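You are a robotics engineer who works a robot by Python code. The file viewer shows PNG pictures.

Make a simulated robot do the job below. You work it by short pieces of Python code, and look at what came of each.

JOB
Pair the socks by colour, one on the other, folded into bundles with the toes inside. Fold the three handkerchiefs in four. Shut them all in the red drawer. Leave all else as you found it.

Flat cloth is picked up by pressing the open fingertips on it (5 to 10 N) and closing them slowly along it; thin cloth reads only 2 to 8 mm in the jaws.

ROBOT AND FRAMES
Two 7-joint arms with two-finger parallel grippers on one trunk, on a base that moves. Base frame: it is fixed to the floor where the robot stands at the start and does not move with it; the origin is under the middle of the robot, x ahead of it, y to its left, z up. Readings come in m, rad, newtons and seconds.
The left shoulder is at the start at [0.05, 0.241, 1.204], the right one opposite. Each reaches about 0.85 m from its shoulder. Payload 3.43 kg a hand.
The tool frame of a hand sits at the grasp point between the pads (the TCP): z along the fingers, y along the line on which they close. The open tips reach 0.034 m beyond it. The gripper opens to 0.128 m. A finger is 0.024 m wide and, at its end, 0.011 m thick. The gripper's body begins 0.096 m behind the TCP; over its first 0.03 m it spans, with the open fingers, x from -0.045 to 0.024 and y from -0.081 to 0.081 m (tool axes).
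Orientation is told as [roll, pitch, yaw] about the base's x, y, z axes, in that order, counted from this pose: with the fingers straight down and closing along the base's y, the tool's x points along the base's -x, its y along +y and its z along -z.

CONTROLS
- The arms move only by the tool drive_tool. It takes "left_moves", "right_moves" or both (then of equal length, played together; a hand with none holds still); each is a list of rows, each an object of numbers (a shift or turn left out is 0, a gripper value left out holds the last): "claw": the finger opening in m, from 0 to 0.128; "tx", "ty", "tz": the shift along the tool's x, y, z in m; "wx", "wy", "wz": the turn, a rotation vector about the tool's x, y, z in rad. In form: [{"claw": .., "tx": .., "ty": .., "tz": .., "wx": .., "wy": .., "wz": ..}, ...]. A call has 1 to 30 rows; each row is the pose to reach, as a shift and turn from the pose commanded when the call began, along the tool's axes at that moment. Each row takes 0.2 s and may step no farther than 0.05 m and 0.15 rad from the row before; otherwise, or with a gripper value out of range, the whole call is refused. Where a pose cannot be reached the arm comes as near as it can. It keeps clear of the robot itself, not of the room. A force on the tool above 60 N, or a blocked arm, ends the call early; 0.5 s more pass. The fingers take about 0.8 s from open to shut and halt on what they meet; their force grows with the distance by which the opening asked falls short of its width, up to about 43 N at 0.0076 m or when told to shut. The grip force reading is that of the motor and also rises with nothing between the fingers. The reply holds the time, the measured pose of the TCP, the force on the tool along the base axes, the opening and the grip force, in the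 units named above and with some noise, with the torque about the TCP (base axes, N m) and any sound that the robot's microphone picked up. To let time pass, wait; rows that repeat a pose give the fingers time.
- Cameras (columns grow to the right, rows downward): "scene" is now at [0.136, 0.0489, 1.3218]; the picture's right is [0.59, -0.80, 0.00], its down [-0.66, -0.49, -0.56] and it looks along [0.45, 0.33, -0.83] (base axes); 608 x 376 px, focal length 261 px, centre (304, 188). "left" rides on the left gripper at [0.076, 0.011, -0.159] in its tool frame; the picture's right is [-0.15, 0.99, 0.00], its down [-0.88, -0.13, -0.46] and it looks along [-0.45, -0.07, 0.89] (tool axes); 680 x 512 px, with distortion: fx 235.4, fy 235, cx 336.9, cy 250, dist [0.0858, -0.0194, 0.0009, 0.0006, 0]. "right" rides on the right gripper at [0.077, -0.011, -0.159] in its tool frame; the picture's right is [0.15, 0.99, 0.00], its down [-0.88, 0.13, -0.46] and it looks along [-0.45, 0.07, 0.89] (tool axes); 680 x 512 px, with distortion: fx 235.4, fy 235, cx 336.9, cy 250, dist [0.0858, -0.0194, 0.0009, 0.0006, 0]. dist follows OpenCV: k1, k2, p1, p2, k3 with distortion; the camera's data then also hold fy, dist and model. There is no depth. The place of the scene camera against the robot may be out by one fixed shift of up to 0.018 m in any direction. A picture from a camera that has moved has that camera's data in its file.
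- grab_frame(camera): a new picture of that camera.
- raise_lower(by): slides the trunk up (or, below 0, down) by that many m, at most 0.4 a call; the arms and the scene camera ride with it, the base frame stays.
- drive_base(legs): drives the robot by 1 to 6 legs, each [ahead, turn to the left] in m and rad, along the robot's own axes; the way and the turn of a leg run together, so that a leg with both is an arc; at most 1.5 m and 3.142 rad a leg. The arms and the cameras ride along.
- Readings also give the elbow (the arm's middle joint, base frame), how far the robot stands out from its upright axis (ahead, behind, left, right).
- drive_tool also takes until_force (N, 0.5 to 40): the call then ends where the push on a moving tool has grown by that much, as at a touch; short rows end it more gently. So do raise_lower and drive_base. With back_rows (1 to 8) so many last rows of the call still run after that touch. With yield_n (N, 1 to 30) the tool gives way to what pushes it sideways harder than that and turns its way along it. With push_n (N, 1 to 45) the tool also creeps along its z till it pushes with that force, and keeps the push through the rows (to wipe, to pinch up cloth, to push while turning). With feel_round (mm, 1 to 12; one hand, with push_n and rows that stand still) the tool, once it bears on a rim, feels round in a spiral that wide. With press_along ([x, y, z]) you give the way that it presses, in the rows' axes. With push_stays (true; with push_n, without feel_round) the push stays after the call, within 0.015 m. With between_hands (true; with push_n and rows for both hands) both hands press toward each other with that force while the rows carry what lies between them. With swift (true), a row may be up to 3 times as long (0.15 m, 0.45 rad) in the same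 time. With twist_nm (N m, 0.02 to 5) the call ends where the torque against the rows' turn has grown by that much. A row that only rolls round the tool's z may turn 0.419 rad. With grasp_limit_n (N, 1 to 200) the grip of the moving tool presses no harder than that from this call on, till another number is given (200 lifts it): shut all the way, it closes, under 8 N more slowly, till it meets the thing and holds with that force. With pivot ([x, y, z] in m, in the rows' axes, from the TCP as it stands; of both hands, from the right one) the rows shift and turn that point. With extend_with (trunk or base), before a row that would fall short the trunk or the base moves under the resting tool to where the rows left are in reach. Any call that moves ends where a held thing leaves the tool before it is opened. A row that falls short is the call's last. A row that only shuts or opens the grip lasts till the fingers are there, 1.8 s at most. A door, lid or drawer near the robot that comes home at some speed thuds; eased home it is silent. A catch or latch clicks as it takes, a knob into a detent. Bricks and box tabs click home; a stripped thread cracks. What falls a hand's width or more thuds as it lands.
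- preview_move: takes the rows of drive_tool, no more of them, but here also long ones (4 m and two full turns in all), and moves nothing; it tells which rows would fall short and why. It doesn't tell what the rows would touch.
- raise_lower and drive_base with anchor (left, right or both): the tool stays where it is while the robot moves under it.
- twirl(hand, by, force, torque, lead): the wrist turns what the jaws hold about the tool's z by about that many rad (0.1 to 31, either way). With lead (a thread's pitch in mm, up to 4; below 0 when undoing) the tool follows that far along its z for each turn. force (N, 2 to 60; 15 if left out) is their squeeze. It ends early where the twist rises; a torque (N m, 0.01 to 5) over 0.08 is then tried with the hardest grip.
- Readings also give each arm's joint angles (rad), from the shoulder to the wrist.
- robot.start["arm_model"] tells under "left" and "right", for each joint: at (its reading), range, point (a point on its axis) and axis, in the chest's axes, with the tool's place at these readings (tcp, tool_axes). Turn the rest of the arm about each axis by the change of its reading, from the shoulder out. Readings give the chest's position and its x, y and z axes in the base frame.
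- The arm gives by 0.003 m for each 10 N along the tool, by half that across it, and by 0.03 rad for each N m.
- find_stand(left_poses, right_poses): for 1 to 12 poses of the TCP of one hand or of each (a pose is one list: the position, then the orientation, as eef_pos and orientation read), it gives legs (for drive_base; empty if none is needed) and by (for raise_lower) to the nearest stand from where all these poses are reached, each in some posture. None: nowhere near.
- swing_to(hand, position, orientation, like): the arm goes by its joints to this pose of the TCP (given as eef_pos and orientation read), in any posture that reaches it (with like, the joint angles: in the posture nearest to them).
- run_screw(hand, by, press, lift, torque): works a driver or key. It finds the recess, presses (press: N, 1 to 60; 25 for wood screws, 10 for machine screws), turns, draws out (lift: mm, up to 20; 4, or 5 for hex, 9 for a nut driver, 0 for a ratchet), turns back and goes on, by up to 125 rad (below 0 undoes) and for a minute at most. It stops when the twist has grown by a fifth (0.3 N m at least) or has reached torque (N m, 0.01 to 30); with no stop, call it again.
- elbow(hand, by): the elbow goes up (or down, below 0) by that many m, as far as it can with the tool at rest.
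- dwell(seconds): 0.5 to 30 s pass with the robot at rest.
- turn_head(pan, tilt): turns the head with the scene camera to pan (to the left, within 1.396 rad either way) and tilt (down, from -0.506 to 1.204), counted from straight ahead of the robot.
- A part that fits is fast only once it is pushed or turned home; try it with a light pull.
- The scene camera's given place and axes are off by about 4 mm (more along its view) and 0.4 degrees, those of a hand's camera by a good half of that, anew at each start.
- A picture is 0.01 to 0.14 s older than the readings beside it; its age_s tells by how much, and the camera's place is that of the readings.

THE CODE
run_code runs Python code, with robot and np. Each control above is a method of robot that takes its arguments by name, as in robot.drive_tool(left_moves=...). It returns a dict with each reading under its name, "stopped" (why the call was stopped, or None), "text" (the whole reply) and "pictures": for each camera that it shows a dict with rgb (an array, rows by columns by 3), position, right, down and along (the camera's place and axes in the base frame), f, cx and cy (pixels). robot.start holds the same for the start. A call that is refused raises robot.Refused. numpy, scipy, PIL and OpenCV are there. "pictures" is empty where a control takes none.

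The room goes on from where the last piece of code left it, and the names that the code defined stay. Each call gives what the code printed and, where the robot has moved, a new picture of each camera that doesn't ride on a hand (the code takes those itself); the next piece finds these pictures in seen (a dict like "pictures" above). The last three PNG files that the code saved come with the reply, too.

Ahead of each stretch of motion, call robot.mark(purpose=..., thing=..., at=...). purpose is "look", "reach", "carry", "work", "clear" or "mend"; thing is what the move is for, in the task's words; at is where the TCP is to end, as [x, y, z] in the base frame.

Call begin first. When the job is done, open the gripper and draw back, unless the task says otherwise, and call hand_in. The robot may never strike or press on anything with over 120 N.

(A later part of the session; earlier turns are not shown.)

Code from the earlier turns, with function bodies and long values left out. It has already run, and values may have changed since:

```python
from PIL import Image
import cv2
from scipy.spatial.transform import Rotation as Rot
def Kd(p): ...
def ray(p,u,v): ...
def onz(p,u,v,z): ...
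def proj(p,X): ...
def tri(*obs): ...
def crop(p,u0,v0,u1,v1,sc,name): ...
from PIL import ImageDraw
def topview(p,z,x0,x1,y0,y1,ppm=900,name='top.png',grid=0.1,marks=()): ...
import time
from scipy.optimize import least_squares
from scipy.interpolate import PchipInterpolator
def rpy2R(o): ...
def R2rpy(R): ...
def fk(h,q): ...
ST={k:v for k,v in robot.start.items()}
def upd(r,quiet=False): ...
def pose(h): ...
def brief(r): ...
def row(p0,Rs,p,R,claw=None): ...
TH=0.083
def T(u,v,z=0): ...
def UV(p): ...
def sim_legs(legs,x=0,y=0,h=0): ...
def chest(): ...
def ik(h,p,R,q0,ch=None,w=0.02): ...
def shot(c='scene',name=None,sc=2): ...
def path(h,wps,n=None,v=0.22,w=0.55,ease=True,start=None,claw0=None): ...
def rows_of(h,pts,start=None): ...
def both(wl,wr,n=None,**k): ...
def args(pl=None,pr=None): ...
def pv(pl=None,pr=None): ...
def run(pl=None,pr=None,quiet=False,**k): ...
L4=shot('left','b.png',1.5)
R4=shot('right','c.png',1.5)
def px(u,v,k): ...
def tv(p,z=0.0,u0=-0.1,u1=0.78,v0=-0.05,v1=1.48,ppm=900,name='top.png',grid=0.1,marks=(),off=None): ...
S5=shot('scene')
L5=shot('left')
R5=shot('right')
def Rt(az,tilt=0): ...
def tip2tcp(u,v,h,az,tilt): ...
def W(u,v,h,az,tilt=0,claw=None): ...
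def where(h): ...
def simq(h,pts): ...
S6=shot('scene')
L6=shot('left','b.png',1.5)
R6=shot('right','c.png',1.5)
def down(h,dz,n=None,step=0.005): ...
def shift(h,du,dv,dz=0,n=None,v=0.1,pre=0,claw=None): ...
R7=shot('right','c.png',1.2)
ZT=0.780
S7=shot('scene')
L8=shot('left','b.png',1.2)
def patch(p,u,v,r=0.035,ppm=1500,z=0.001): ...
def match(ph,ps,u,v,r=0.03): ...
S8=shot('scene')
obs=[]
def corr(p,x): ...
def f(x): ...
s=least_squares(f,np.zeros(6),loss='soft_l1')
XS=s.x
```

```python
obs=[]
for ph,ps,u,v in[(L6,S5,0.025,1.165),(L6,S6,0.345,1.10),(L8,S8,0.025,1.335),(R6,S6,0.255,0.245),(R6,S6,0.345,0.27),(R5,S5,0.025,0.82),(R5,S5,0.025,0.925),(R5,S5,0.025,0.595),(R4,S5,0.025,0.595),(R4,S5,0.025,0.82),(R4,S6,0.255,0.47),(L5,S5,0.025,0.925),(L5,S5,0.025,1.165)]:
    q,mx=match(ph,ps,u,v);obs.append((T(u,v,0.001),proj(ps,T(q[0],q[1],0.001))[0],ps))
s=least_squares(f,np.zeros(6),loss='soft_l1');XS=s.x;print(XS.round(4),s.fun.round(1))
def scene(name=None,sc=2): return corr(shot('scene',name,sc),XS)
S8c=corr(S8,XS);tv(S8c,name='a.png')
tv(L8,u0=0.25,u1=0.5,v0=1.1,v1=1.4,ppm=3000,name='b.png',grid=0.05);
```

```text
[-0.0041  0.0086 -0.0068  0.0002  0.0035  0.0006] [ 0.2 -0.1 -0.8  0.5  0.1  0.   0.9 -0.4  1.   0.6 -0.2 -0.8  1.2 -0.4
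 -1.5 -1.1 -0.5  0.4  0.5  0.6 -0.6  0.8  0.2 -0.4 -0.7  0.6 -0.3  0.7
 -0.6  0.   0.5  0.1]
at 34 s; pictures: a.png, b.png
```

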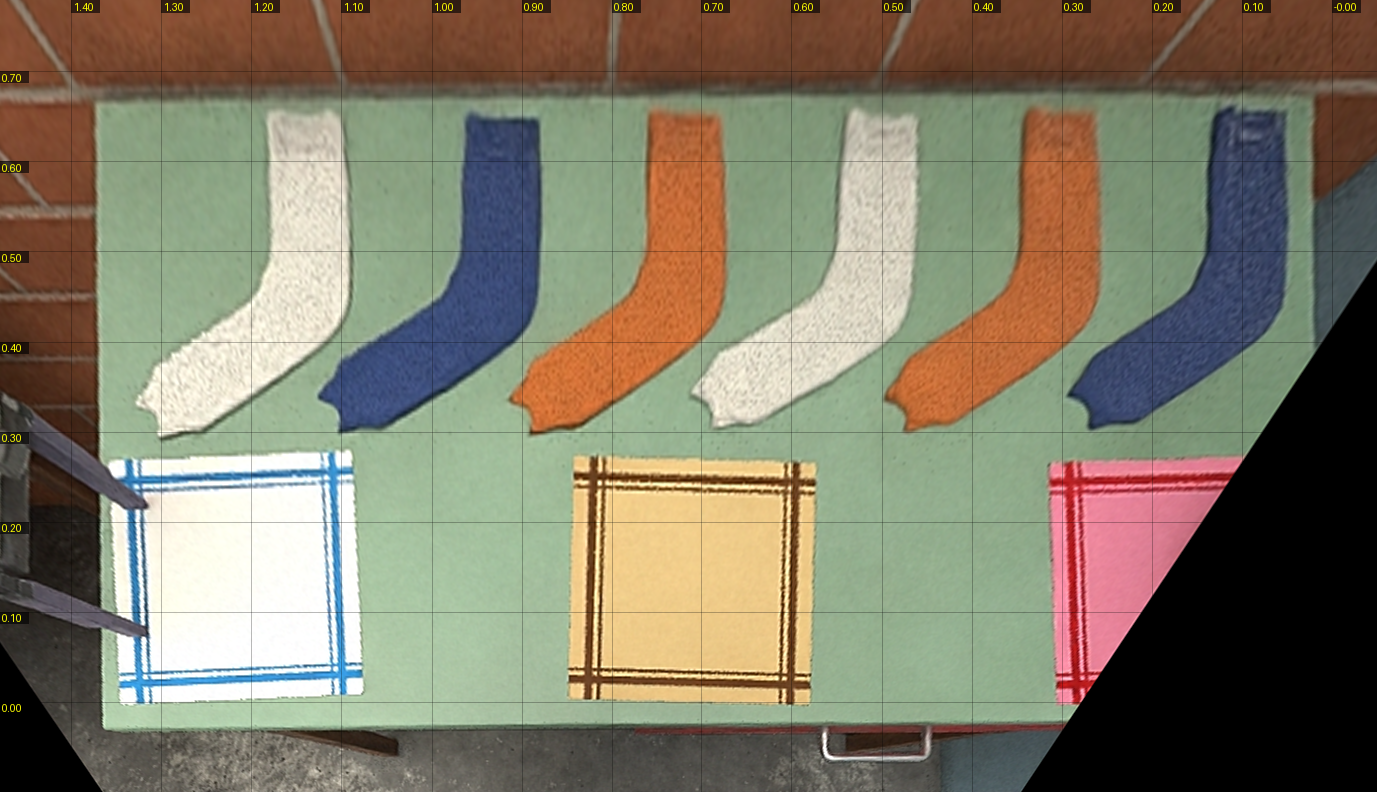

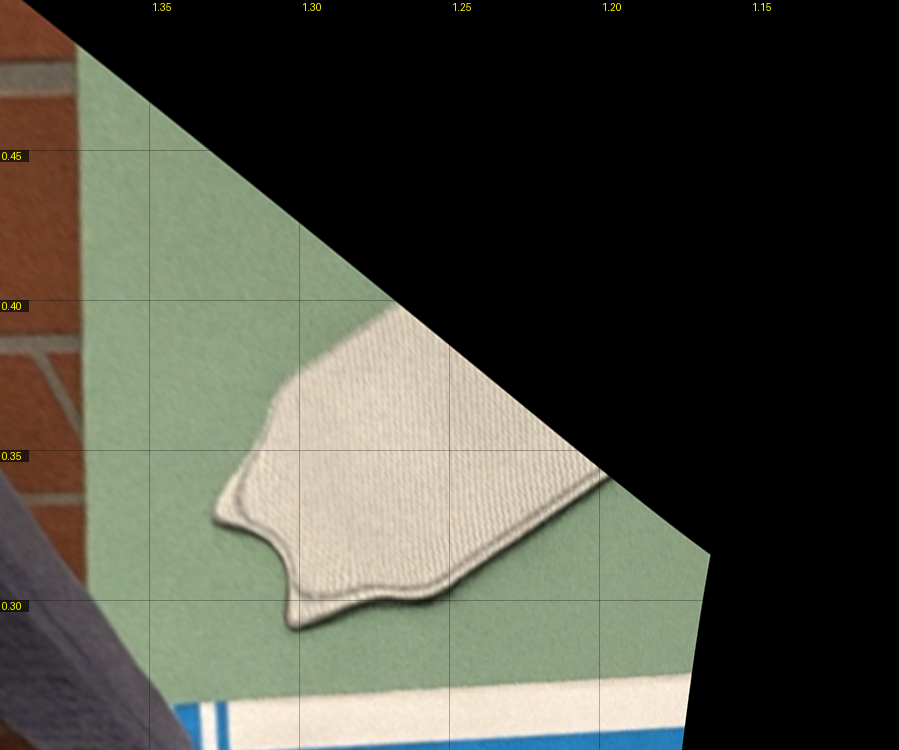

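```python
def dirv(az): return np.array([np.cos(np.radians(az)),np.sin(np.radians(az))])
toe6=np.array([0.310,1.315]);g6=toe6-0.046*dirv(127);print(g6)
wl=[W(0.15,1.327,0.03,88,0),W(0.28,1.29,0.05,50,17,0.07),W(*g6,0.025,37,22,0.06)]
wr=[W(0.143,0.08,0.03,-90,27),W(0.138,0.40,0.055,-90,10),W(0.135,0.60,0.025,-90,0),W(0.135,0.605,0.006,-90,0)]
a,b=both(wl,wr,v=0.2);t=pv(a,b)
if 'short' not in t:
    robot.mark(purpose='reach',thing='yellow handkerchief and left white sock',at=list(wr[-1][0]))
    run(a,b,quiet=True)
    robot.mark(purpose='work',thing='slide yellow handkerchief aside',at=list(W(0.138,0.372,0,-90,0)[0]))
    b=path('right',[W(0.135,0.605,-0.0008,-90,0)],n=3)
    b+=b[-1:]+path('right',[W(0.138,0.372,-0.0008,-89,0)],n=11,start=b[-1][:2])
    run(None,b)
    print(where('left'),where('right'))
    L9=shot('left','b.png',1.2);S9=scene();tv(S9,name='a.png')
```

```text
[0.33768349 1.27826277]
preview(17 rows): every row is in reach
t=41.4 stopped=None
  left [0.8128, 1.3396, 0.8382] [0.004, -0.384, 0.724] F [1.9, -1.5, 0.4] open 0.0601 gf 0.0 q [0.785, 0.744, -0.716, 1.293, 0.665, -1.41, 0.932] elb [0.45, 1.321, 1.047]
  right [0.6906, 0.4214, 0.8141] [-0.002, 0.002, -1.475] F [2.1, 1.0, 5.1] open 0.1282 gf 0.0 q [0.892, 1.375, -1.279, 1.665, -1.735, 1.21, -1.276] elb [0.425, 0.332, 1.159]
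  > right joints allow a turn about the tool's z of: [4.189, -1.745]
  > stops so far: 1
[0.3375 1.2784 0.0229] [1.368e-01 3.712e-01 1.000e-04]
at 41 s; pictures: scene, b.png, a.png
```

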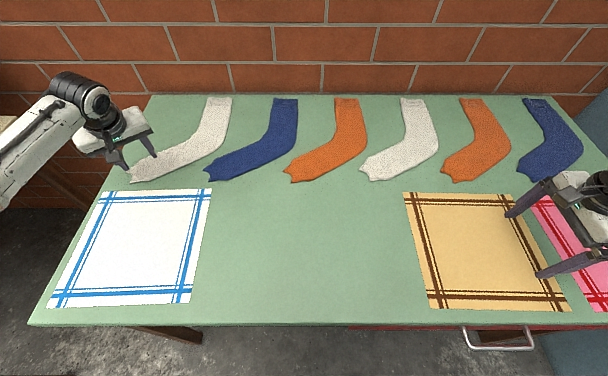

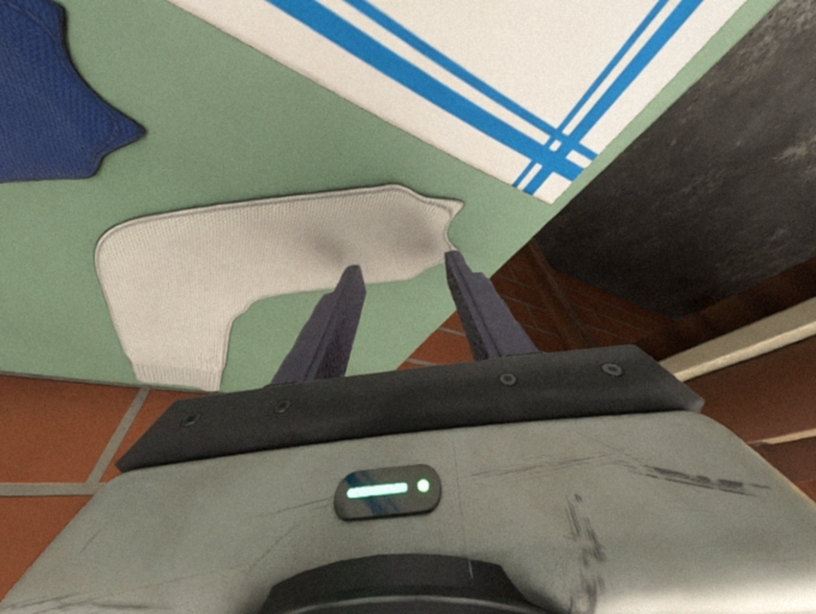

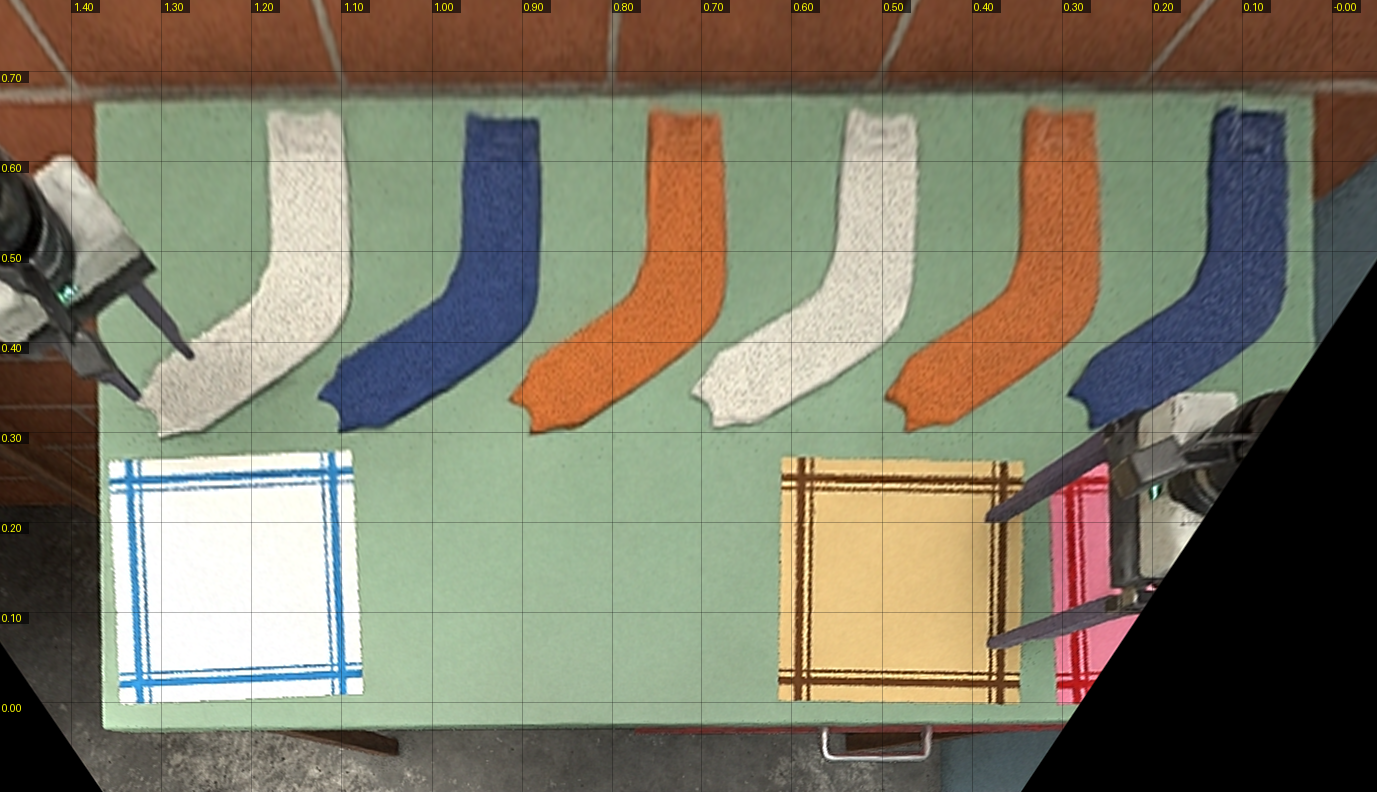

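```python
O3=np.array([(0.652,0.533),(0.648,0.46),(0.45,0.467),(0.415,0.48),(0.31,0.64),(0.305,0.685),(0.328,0.693),(0.343,0.71),(0.385,0.688),(0.455,0.57),(0.49,0.548)])
toe3=np.array([0.324,0.697]);SOCK=O3-toe3     # outline about the toe tip, as first laid
def rot2(d): a=np.radians(d);return np.array([[np.cos(a),-np.sin(a)],[np.sin(a),np.cos(a)]])
def dense(O,st=0.006): return np.concatenate([np.linspace(O[i],O[(i+1)%len(O)],max(2,int(np.linalg.norm(O[i]-O[(i+1)%len(O)])/st)),endpoint=False) for i in range(len(O))])
SD=dense(SOCK)
def sock(toe,rot,O=SD): return O@rot2(rot).T+np.array(toe)
toes={1:(0.322,0.28),2:(0.32,0.485),3:tuple(toe3),4:(0.318,0.902),5:(0.32,1.115),6:(0.31,1.315)}
def rect(u0,u1,v0,v1): return np.array([(u0,v0),(u0,v1),(u1,v1),(u1,v0)])
HK=[rect(0,0.272,0.345,0.616),rect(0,0.28,1.08,1.36),rect(0,0.272,0.03,0.315)]
from scipy import ndimage as ndi
def sdf(polys):
    m=np.zeros((900,1600),np.uint8)
    for O in polys: cv2.fillPoly(m,[np.round((O[:,::-1]+0.1)*1000).astype(np.int32)],1)
    m[:80]=1;m[775:]=1;m[:,:115]=1
    return (ndi.distance_transform_edt(1-m)-ndi.distance_transform_edt(m))/1000
def clr(D,Pts): return ndi.map_coordinates(D,((Pts+0.1)*1000).T,order=1,mode='nearest')
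def plan(D,s0,s1,nk=3,init=None,m=0.022):
    s0=np.array(s0,float);s1=np.array(s1,float);sc=np.array([1,1,1/300.])
    ts=np.linspace(0,1,nk+2);tt=np.linspace(0,1,30)
    def cur(x): return PchipInterpolator(ts,np.vstack([s0,x.reshape(-1,3)/sc,s1]))(tt)
    def f(x):
        c=cur(x);r=[np.minimum(clr(D,sock(s[:2],s[2]))-m,0)*3 for s in c]
        return np.r_[np.concatenate(r),(np.diff(c*sc,axis=0)*1.0).ravel(),(np.diff(c*sc,2,axis=0)*8).ravel()]
    x0=((np.array(init,float) if init is not None else np.linspace(s0,s1,nk+2)[1:-1])*sc).ravel()
    c=cur(least_squares(f,x0,diff_step=1e-3).x)
    print('clear',[round(float(clr(D,sock(s[:2],s[2])).min()),3) for s in c[::2]])
    return c
def overlay(p,polys,name='a.png',u0=-0.06,u1=0.72,v0=0.2,v1=1.4,ppm=1100,z=0.003,marks=(),grid=0.1):
    tv(p,z=z,u0=u0,u1=u1,v0=v0,v1=v1,ppm=ppm,name=name,marks=marks,grid=grid);im=Image.open(name);d=ImageDraw.Draw(im)
    for O in polys:
        q=[((v1-b)*ppm,(u1-a)*ppm) for a,b in O];d.line(q+q[:1],fill=(255,0,0))
    im.save(name)
D=sdf([sock(toes[i],0,SOCK) for i in(1,2,4,5,6)]+HK)
c3=plan(D,[*toe3,0],[0.085,1.02,-42],init=[[0.22,0.77,0],[0.12,0.86,-8],[0.09,0.95,-28]])
print(c3[::4].round(3))
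overlay(S9,[sock(s[:2],s[2],SOCK) for s in c3[[0,6,12,18,24,29]]])
```

```text
clear [0.018, 0.02, 0.022, 0.022, 0.02, 0.011, 0.017, 0.023, 0.021, 0.022, 0.034, 0.03, 0.02, 0.018, 0.014]
[[  0.324   0.697   0.   ]
 [  0.281   0.759  -2.162]
 [  0.245   0.824  -7.096]
 [  0.219   0.896 -19.126]
 [  0.189   0.951 -26.149]
 [  0.154   0.991 -28.441]
 [  0.122   1.01  -32.604]
 [  0.092   1.02  -39.867]]
at 41 s; pictures: a.png
```

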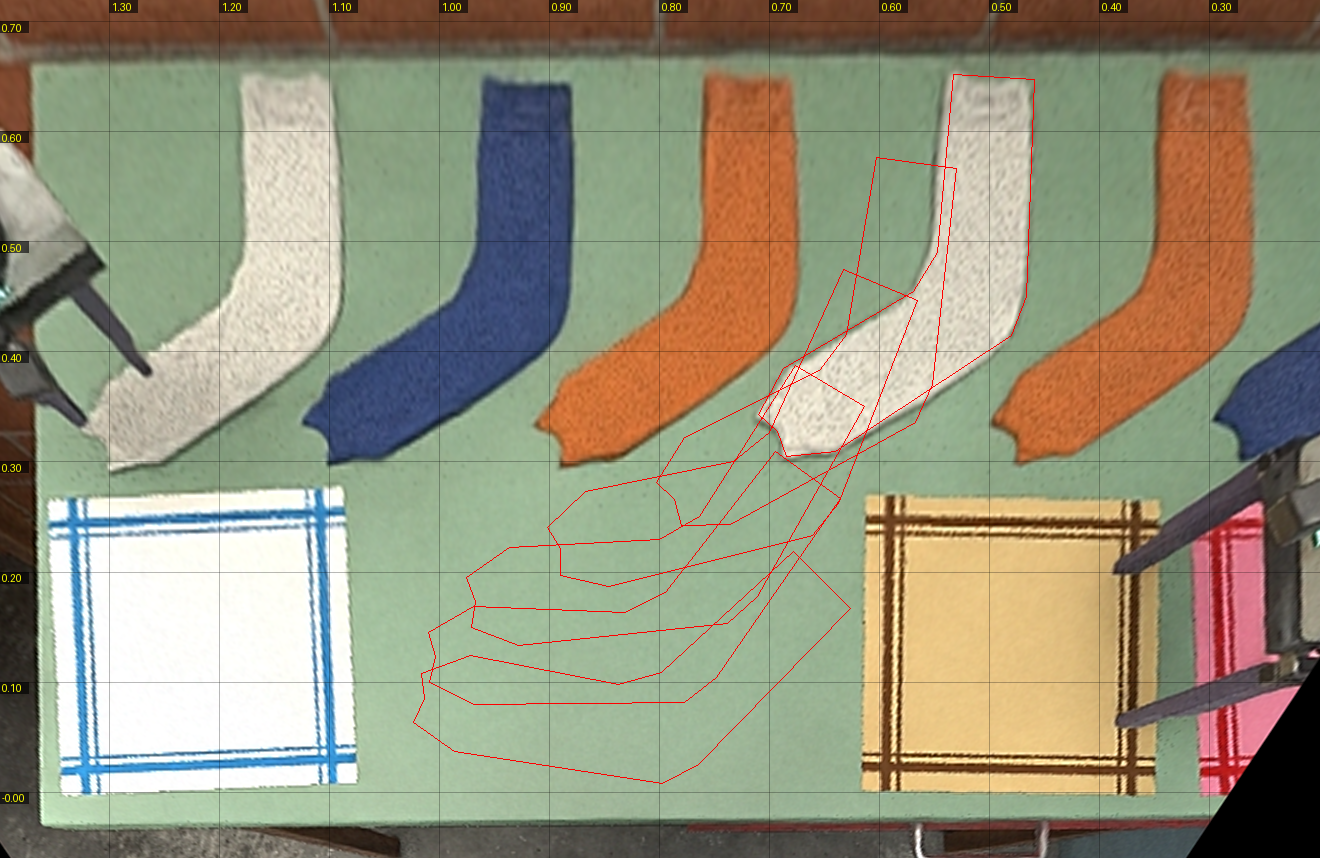

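```python
c3=plan(D,[*toe3,0],[0.15,1.03,-38],init=[[0.27,0.78,-3],[0.225,0.88,-18],[0.18,0.97,-28]])
def hand_on(s,back=0.115,f0=126): return np.array(s[:2])-back*dirv(f0+s[2])
g=hand_on(c3[0]);print(g)
wr=[W(0.145,0.378,0.03,-90,0),W(0.30,0.53,0.055,-125,-8),W(*g,0.014,-144,-15)]
b=path('right',wr,v=0.2)
test=b[::2]+[W(*hand_on(s),0.004,-144+s[2],-15) for s in c3[::4]]
t=pv(None,test)
if 'short' not in t:
    robot.mark(purpose='reach',thing='middle white sock',at=list(W(*g,0.004,-144,-15)[0]))
    run(None,b,quiet=True)
    run(None,down('right',0.016,n=5),until_force=6);print(where('right'))
    R10=shot('right','c.png',1.2)
```

```text
clear [0.018, 0.023, 0.025, 0.025, 0.023, 0.019, 0.012, 0.016, 0.02, 0.023, 0.028, 0.027, 0.025, 0.02, 0.023]
[0.3915953  0.60396305]
preview(14 rows): every row is in reach
t=46.1 stopped=stopped in row 5 (right hand): the force on the tool changed by as much as was asked; the commanded pose now lies on the row's line, as far along as the tool got
  left [0.8127, 1.3395, 0.8383] [0.005, -0.384, 0.724] F [1.8, -1.6, 0.7] open 0.0601 gf 0.0 q [0.785, 0.744, -0.716, 1.293, 0.665, -1.41, 0.932] elb [0.45, 1.321, 1.048]
  right [0.9257, 0.676, 0.8172] [0.002, 0.262, -2.428] F [1.7, 0.5, 6.7] open 0.1282 gf 0.0 q [1.138, 0.478, -1.213, 0.881, -1.888, 1.187, -0.281] elb [0.605, 0.524, 1.092]
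  > right joints allow a turn about the tool's z of: [3.316, -2.618]
  > stops so far: 1
  > stopped in row 5 (right hand): the force on the tool changed by as much as was asked; the commanded pose now lies on the row's line, as far along as the tool got
[0.3916 0.605  0.0018]
at 46 s; pictures: scene, c.png
```

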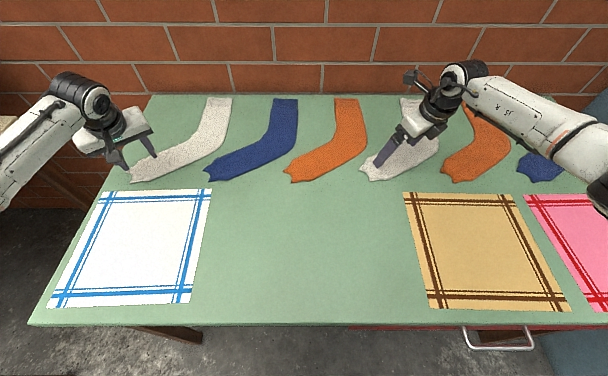

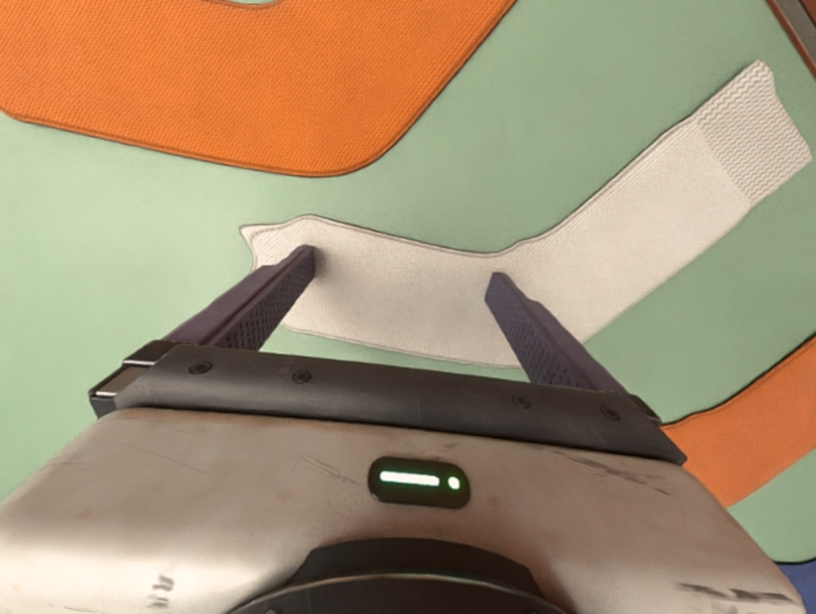

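```python
def slide_path(h,c,az0,tilt,back=0.115,f0=126,v=0.13,tilt1=None):
    hh=where(h)[2];n=len(c)
    tl=np.linspace(tilt,tilt if tilt1 is None else tilt1,n)
    return path(h,[W(*hand_on(s,back,f0),hh,az0+s[2]-c[0][2],tl[i]) for i,s in list(enumerate(c))[1:]],v=v)
b=slide_path('right',c3,-144,-15);print(len(b))
robot.mark(purpose='carry',thing='middle white sock, to the front of the table',at=list(b[-1][0]))
run(None,b);print(where('right'))
S10=scene();R11=shot('right','c.png',1.2)
overlay(S10,[sock(c3[-1][:2],c3[-1][2],SOCK)])
```

```text
18
t=50.0 stopped=None
  left [0.8129, 1.3396, 0.8388] [0.005, -0.386, 0.724] F [1.7, -1.0, 0.6] open 0.0601 gf 0.1 q [0.785, 0.742, -0.716, 1.292, 0.663, -1.408, 0.932] elb [0.45, 1.321, 1.048]
  right [0.6552, 0.9638, 0.8176] [0.0, 0.272, -3.093] F [4.0, -0.2, 6.3] open 0.1282 gf 0.0 q [0.956, 0.026, -1.463, 1.606, -2.457, 1.658, 1.532] elb [0.586, 0.661, 1.028]
  > right joints allow a turn about the tool's z of: [1.745, -4.887]
  > stops so far: 1
[0.146  0.9148 0.0022]
at 50 s; pictures: scene, c.png, a.png
```

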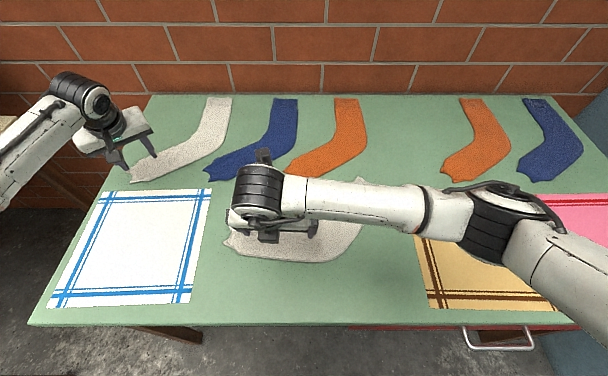

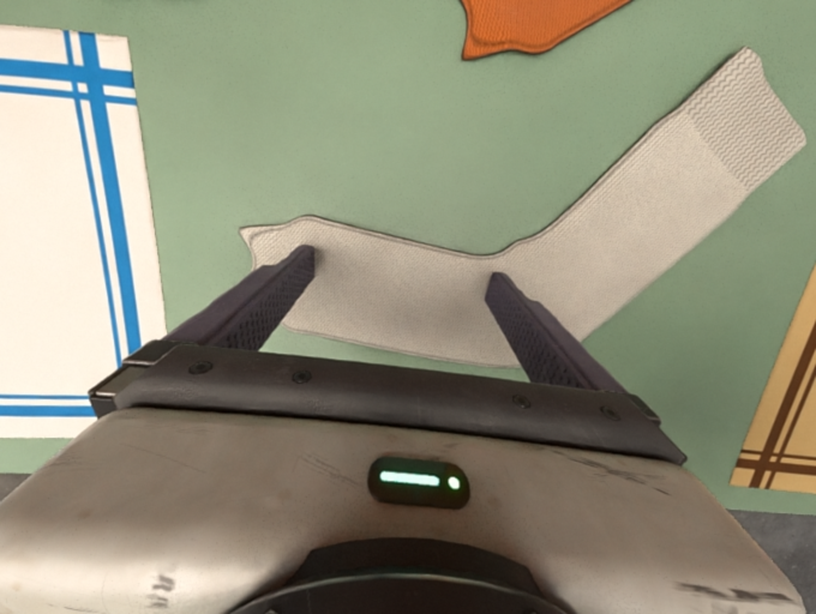

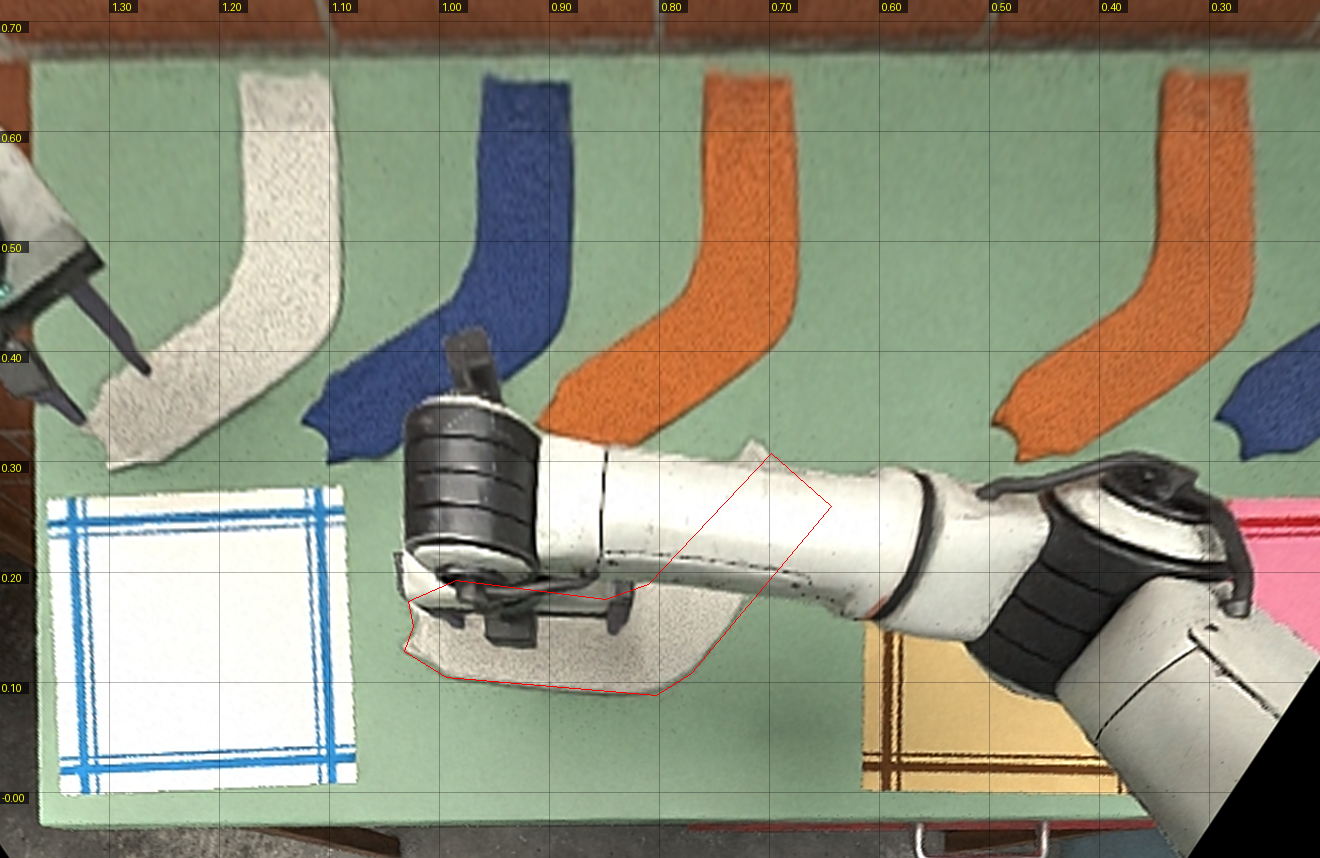

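```python
wr=[W(0.146,0.91,0.035,-181,-14),W(0.17,0.70,0.09,-155,-7),W(0.22,0.48,0.10,-130,0,0.07)]
wl=[W(*g6,0.009,37,22)]
a,b=both(wl,wr,v=0.22);t=pv(a,b)
robot.mark(purpose='reach',thing='toe of the left white sock',at=list(W(*g6,0.002,37,22)[0]))
run(a,b,quiet=True)
run(down('left',0.012,n=4),None,until_force=6);print(where('left'))
def closing(h,n=8,to=0.0,pre=1,post=1):
    p,R=pose(h);c=ST[h+'_opening'];return [(p,R,None)]*pre+[(p,R,c+(to-c)*(i+1)/n) for i in range(n)]+[(p,R,to)]*post
L10=shot('left','a.png',1.2)
run(closing('left',pre=2),None,push_n=7);print(where('left'))
L11=shot('left','b.png',1.5);S11=scene();crop(S11,80,90,230,200,6,'c.png')
```

```text
preview(13 rows): every row is in reach
Traceback (most recent call last):
  File "code27", line 6, in <module>
    run(a,b,quiet=True)
    ~~~^^^^^^^^^^^^^^^^
  File "code9", line 33, in run
    return upd(robot.drive_tool(**args(pl,pr),**k),quiet)
               ~~~~~~~~~~~~~~~~^^^^^^^^^^^^^^^^^^^
Refused: row 5 steps farther than a row can; nothing moved
at 50 s; pictures: scene
```

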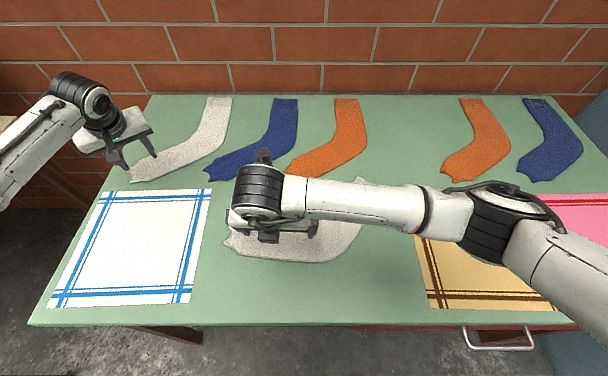

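```python
_path=path
def path(h,wps,n=None,start=None,**k):
    while True:
        pts=_path(h,wps,n=n,start=start,**k);p,R=start or pose(h);ok=True
        for x in pts:
            if np.linalg.norm(x[0]-p)>0.0485 or Rot.from_matrix(R.T@x[1]).magnitude()>0.145: ok=False
            p,R=x[:2]
        if ok: return pts
        n=len(pts)+1
def closing(h,n=8,to=0.0,pre=1,post=1):
    p,R=pose(h);c=ST[h+'_opening'];return [(p,R,None)]*pre+[(p,R,c+(to-c)*(i+1)/n) for i in range(n)]+[(p,R,to)]*post
a,b=both(wl,wr,v=0.2)
run(a,b,quiet=True)
run(down('left',0.012,n=4),None,until_force=6);print(where('left'))
L10=shot('left','a.png',1.2)
run(closing('left',pre=2),None,push_n=7);print(where('left'))
L11=shot('left','b.png',1.5);S11=scene();crop(S11,80,90,230,200,6,'c.png')
```

```text
t=55.4 stopped=stopped in row 4 (left hand): the force on the tool changed by as much as was asked; the commanded pose now lies on the row's line, as far along as the tool got
  left [0.8133, 1.3395, 0.8178] [0.003, -0.386, 0.724] F [1.0, -1.8, 2.3] open 0.0601 gf 0.2 q [0.761, 0.723, -0.721, 1.253, 0.646, -1.358, 0.929] elb [0.449, 1.316, 1.041]
  right [0.765, 0.5365, 0.9116] [-0.007, -0.005, -2.189] F [2.1, 1.1, 3.2] open 0.0691 gf 0.0 q [1.126, 1.061, -1.154, 1.635, -1.777, 1.616, -0.337] elb [0.511, 0.379, 1.141]
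  > left joints allow a turn about the tool's z of: [4.189, -3.142]
  > stops so far: 1
  > stopped in row 4 (left hand): the force on the tool changed by as much as was asked; the commanded pose now lies on the row's line, as far along as the tool got
[0.338  1.2783 0.0025]
t=58.1 stopped=None
  left [0.8151, 1.3395, 0.8174] [0.0, -0.387, 0.728] F [1.4, -2.4, 7.8] open 0.0032 gf 43.5 q [0.764, 0.716, -0.717, 1.239, 0.642, -1.353, 0.927] elb [0.451, 1.315, 1.041]
  right [0.7647, 0.5362, 0.9117] [-0.007, -0.005, -2.189] F [2.4, 1.3, 4.1] open 0.0691 gf 0.0 q [1.126, 1.061, -1.154, 1.635, -1.777, 1.614, -0.337] elb [0.511, 0.379, 1.141]
  > left joints allow a turn about the tool's z of: [4.189, -3.142]
  > stops so far: 1
[0.3399 1.2781 0.0021]
at 58 s; pictures: scene, a.png, b.png, c.png
```

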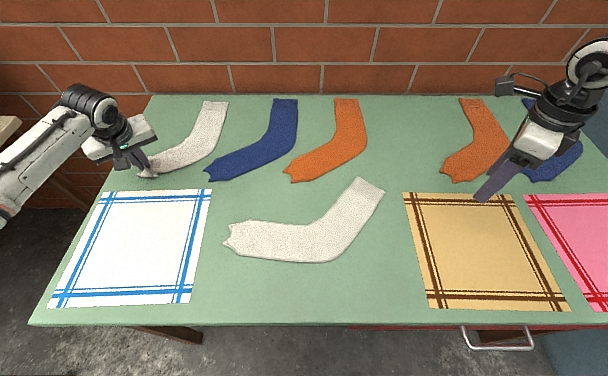

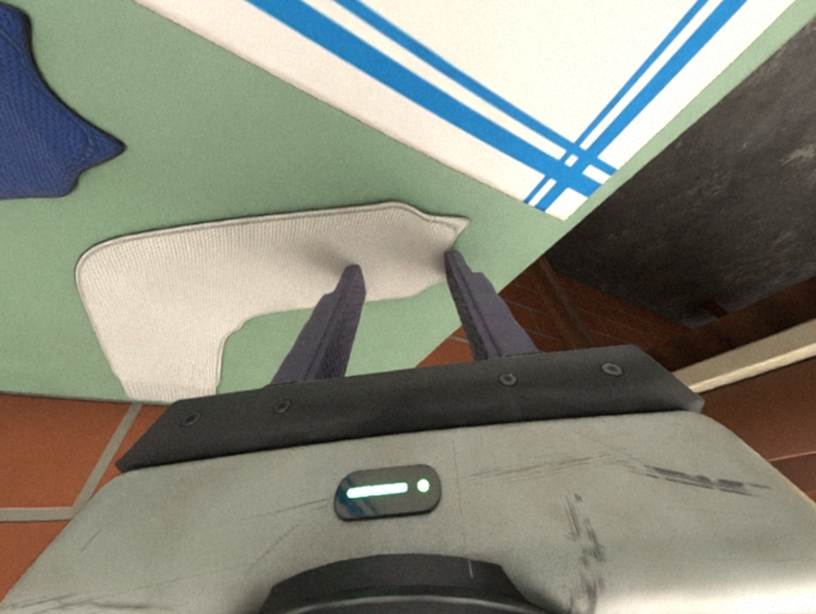

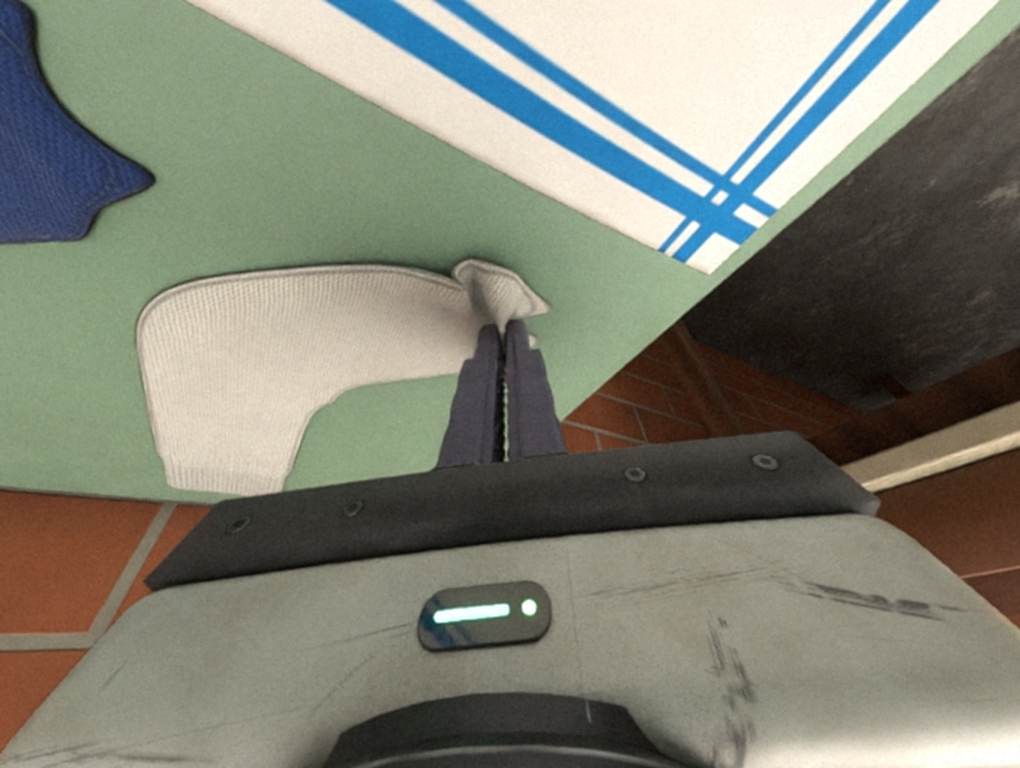

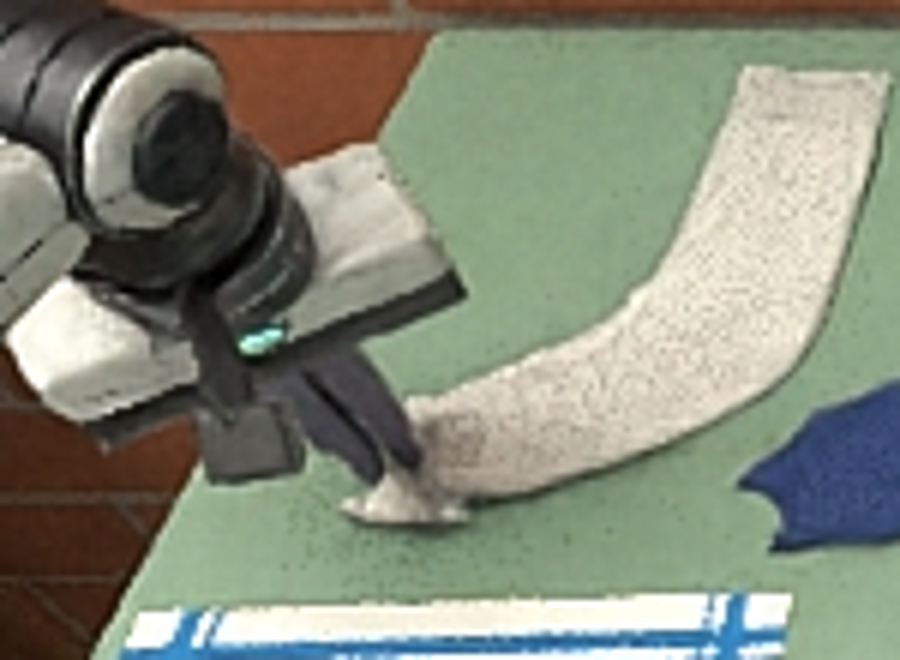

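```python
def WL(u,v,h,az,tilt,lean=0,swing=0,claw=None):
    """fingertip at (u,v,h); lean>0: fingers point to the tool's -y side (toward the right for az=0)"""
    A=Rot.from_euler('z',TH+np.radians(az))*Rot.from_euler('y',np.radians(swing))*Rot.from_euler('x',-np.radians(lean))
    p0,Rr=tip2tcp(0,0,0,0,tilt);B=Rot.from_euler('z',-TH)
    off=B.apply(p0-T(0,0,0));return T(u,v,h)+A.apply(off),(A*B).as_matrix()@Rr,claw
wl=[WL(0.345,1.272,0.06,37,22,3),WL(0.36,1.25,0.25,32,22,25,4),WL(0.36,1.22,0.43,20,22,45,10)]
a=path('left',wl,v=0.16)
test=a[::2]+[WL(0.3,1.0,0.42,0,22,50,10),WL(0.22,0.8,0.41,0,22,50,10),WL(0.2,0.66,0.38,0,22,50,10),WL(0.17,0.8,0.2,0,22,40,5),WL(0.15,0.98,0.02,0,22,0,0)]
t=pv(test);simq('left',test[-5:])
if 'short' not in t:
    robot.mark(purpose='carry',thing='left white sock, onto its mate',at=list(WL(0.15,0.98,0.02,0,22)[0]))
    run(a);S12=scene('a.png');L12=shot('left','b.png',1.2);R12=shot('right','c.png',1.2)
```

```text
preview(13 rows): every row is in reach
left 0 [ 1.26  0.53 -0.32  1.42  1.51 -1.82  0.98] 0.0 0.0 elbow uvz [0.06 1.24] 1.14
left 4 [ 0.73  0.67 -1.23  2.16  0.55 -1.62  1.28] 0.0 0.0 elbow uvz [-0.03  1.26] 1.02
t=61.8 stopped=None
  left [0.8326, 1.311, 1.231] [-0.778, -0.099, 0.705] F [-0.3, -1.7, -0.2] open 0.0032 gf 42.8 q [1.48, 0.728, -0.318, 0.918, 1.285, -1.868, 0.667] elb [0.507, 1.328, 1.202]
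  right [0.7652, 0.5367, 0.9117] [-0.007, -0.005, -2.189] F [3.1, 0.8, 3.1] open 0.0691 gf 0.0 q [1.127, 1.061, -1.152, 1.637, -1.775, 1.618, -0.337] elb [0.511, 0.379, 1.14]
  > left joints allow a turn about the tool's z of: [3.665, -2.269]
  > stops so far: 1
at 63 s; pictures: scene, a.png, b.png, c.png
```

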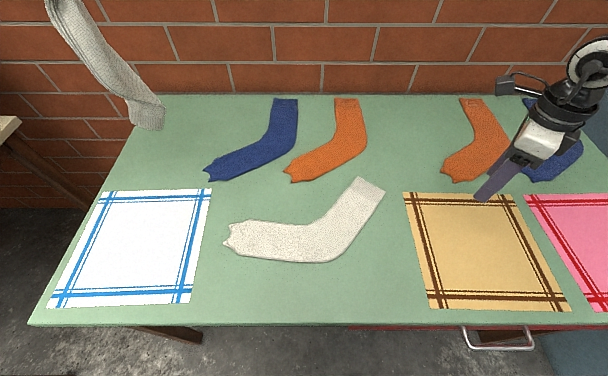

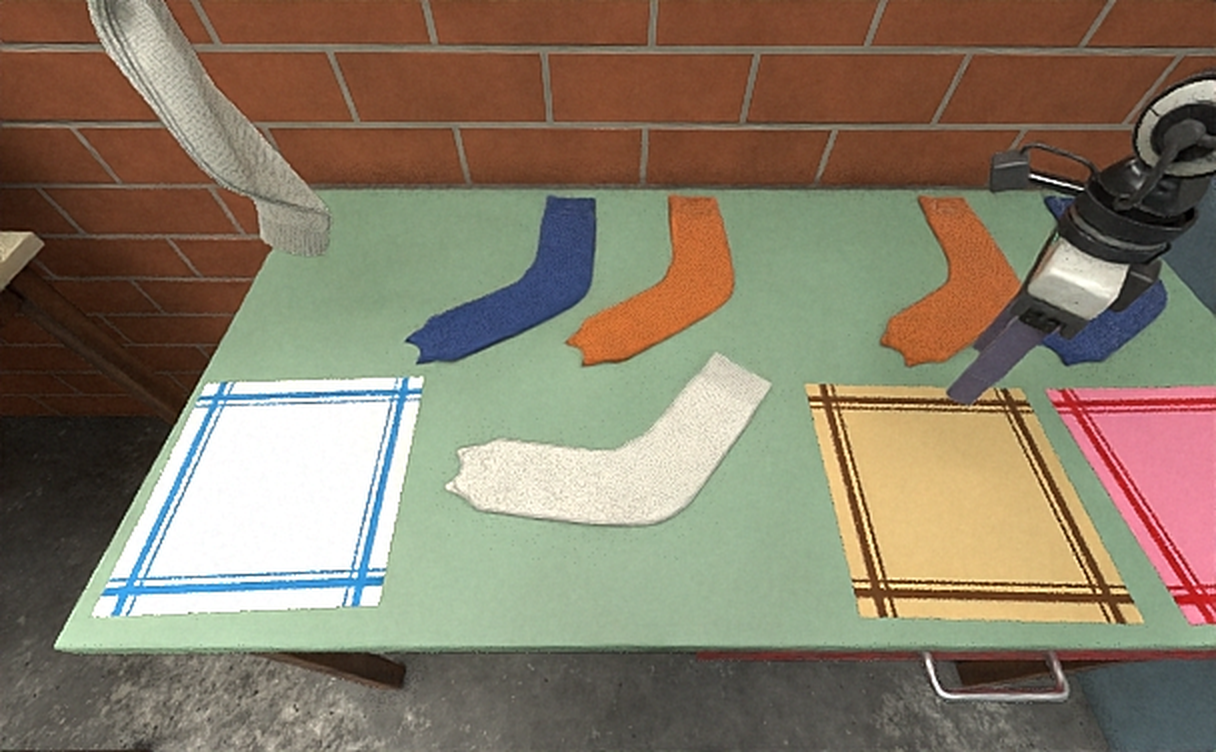

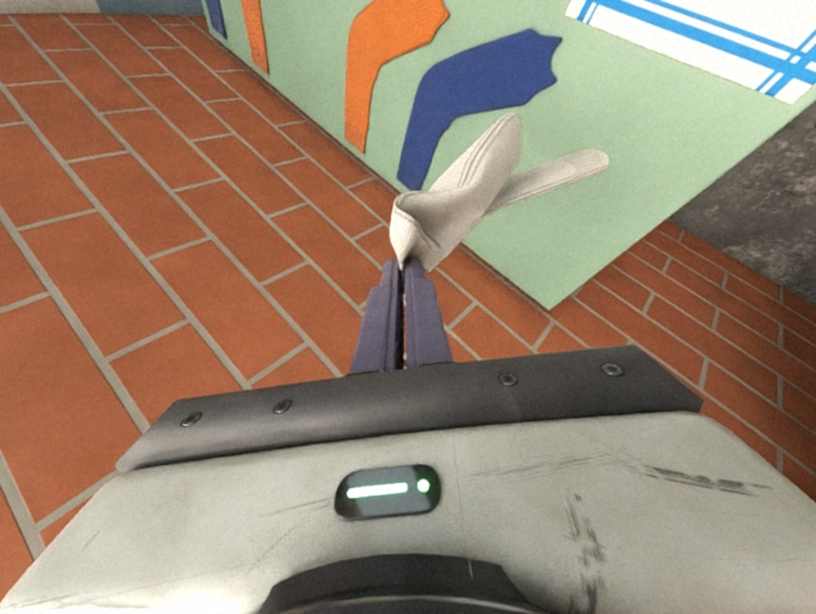

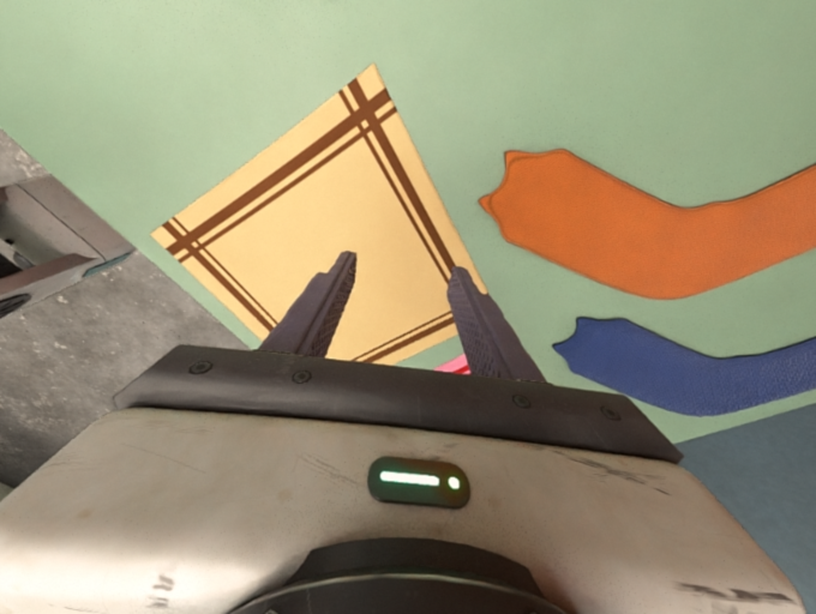

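```python
S13=scene();L13=shot('left')
crop(S13,30,0,190,140,7,'a.png');crop(L13,300,70,540,240,5,'b.png')
print(where('left'))
```

```text
[0.36   1.2224 0.4259]
at 65 s; pictures: a.png, b.png
```

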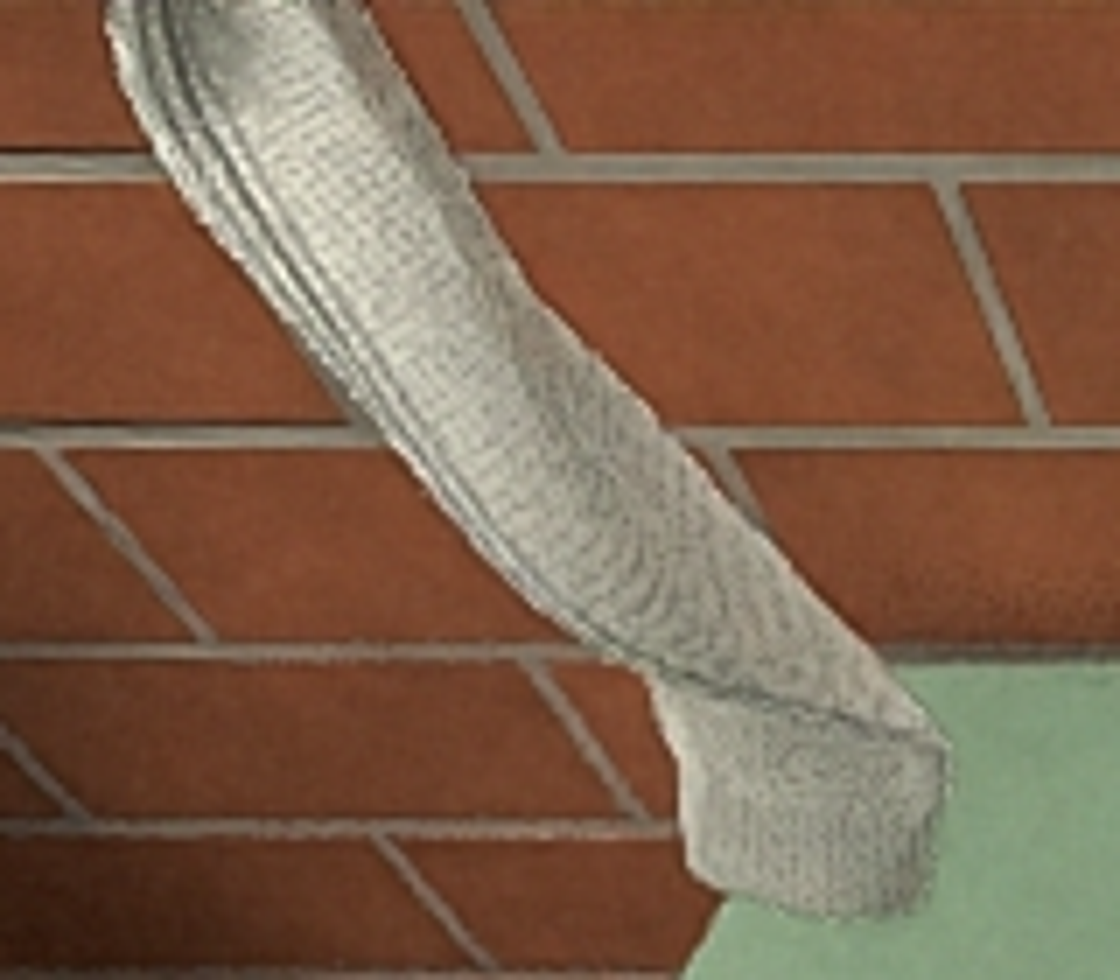

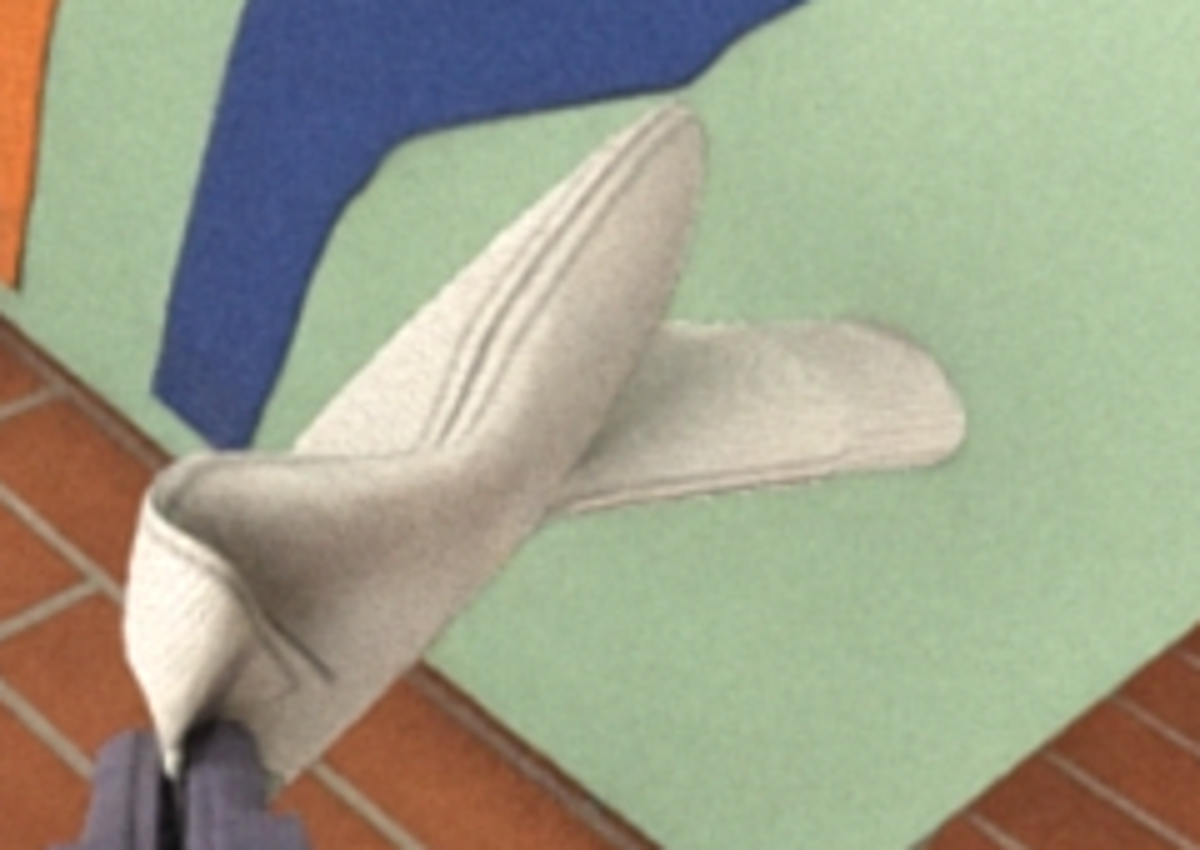

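```python
def uvh(X): return np.r_[UV(X),X[2]-ZT].round(3)
def triu(*o): X,e=tri(*o);return uvh(X),e
print('A',triu((S13,158.6,130.7),(L13,470,134.4)))
print('B',triu((S13,130,124.3),(L13,490,161)))
print('heel',triu((S13,110,85),(L13,436,91)),triu((S13,121,95),(L13,436,91)))
for i in range(3):
    time.sleep(0.4);p=scene();crop(p,30,0,190,140,3,'abc'[i]+'.png')
```

```text
A (array([0.38 , 1.216, 0.095]), [0.0034, 0.0034])
B (array([0.382, 1.272, 0.117]), [0.0017, 0.0017])
heel (array([0.3  , 1.193, 0.272]), [0.0023, 0.0023]) (array([0.305, 1.187, 0.251]), [0.0003, 0.0003])
at 65 s; pictures: a.png, b.png, c.png
```

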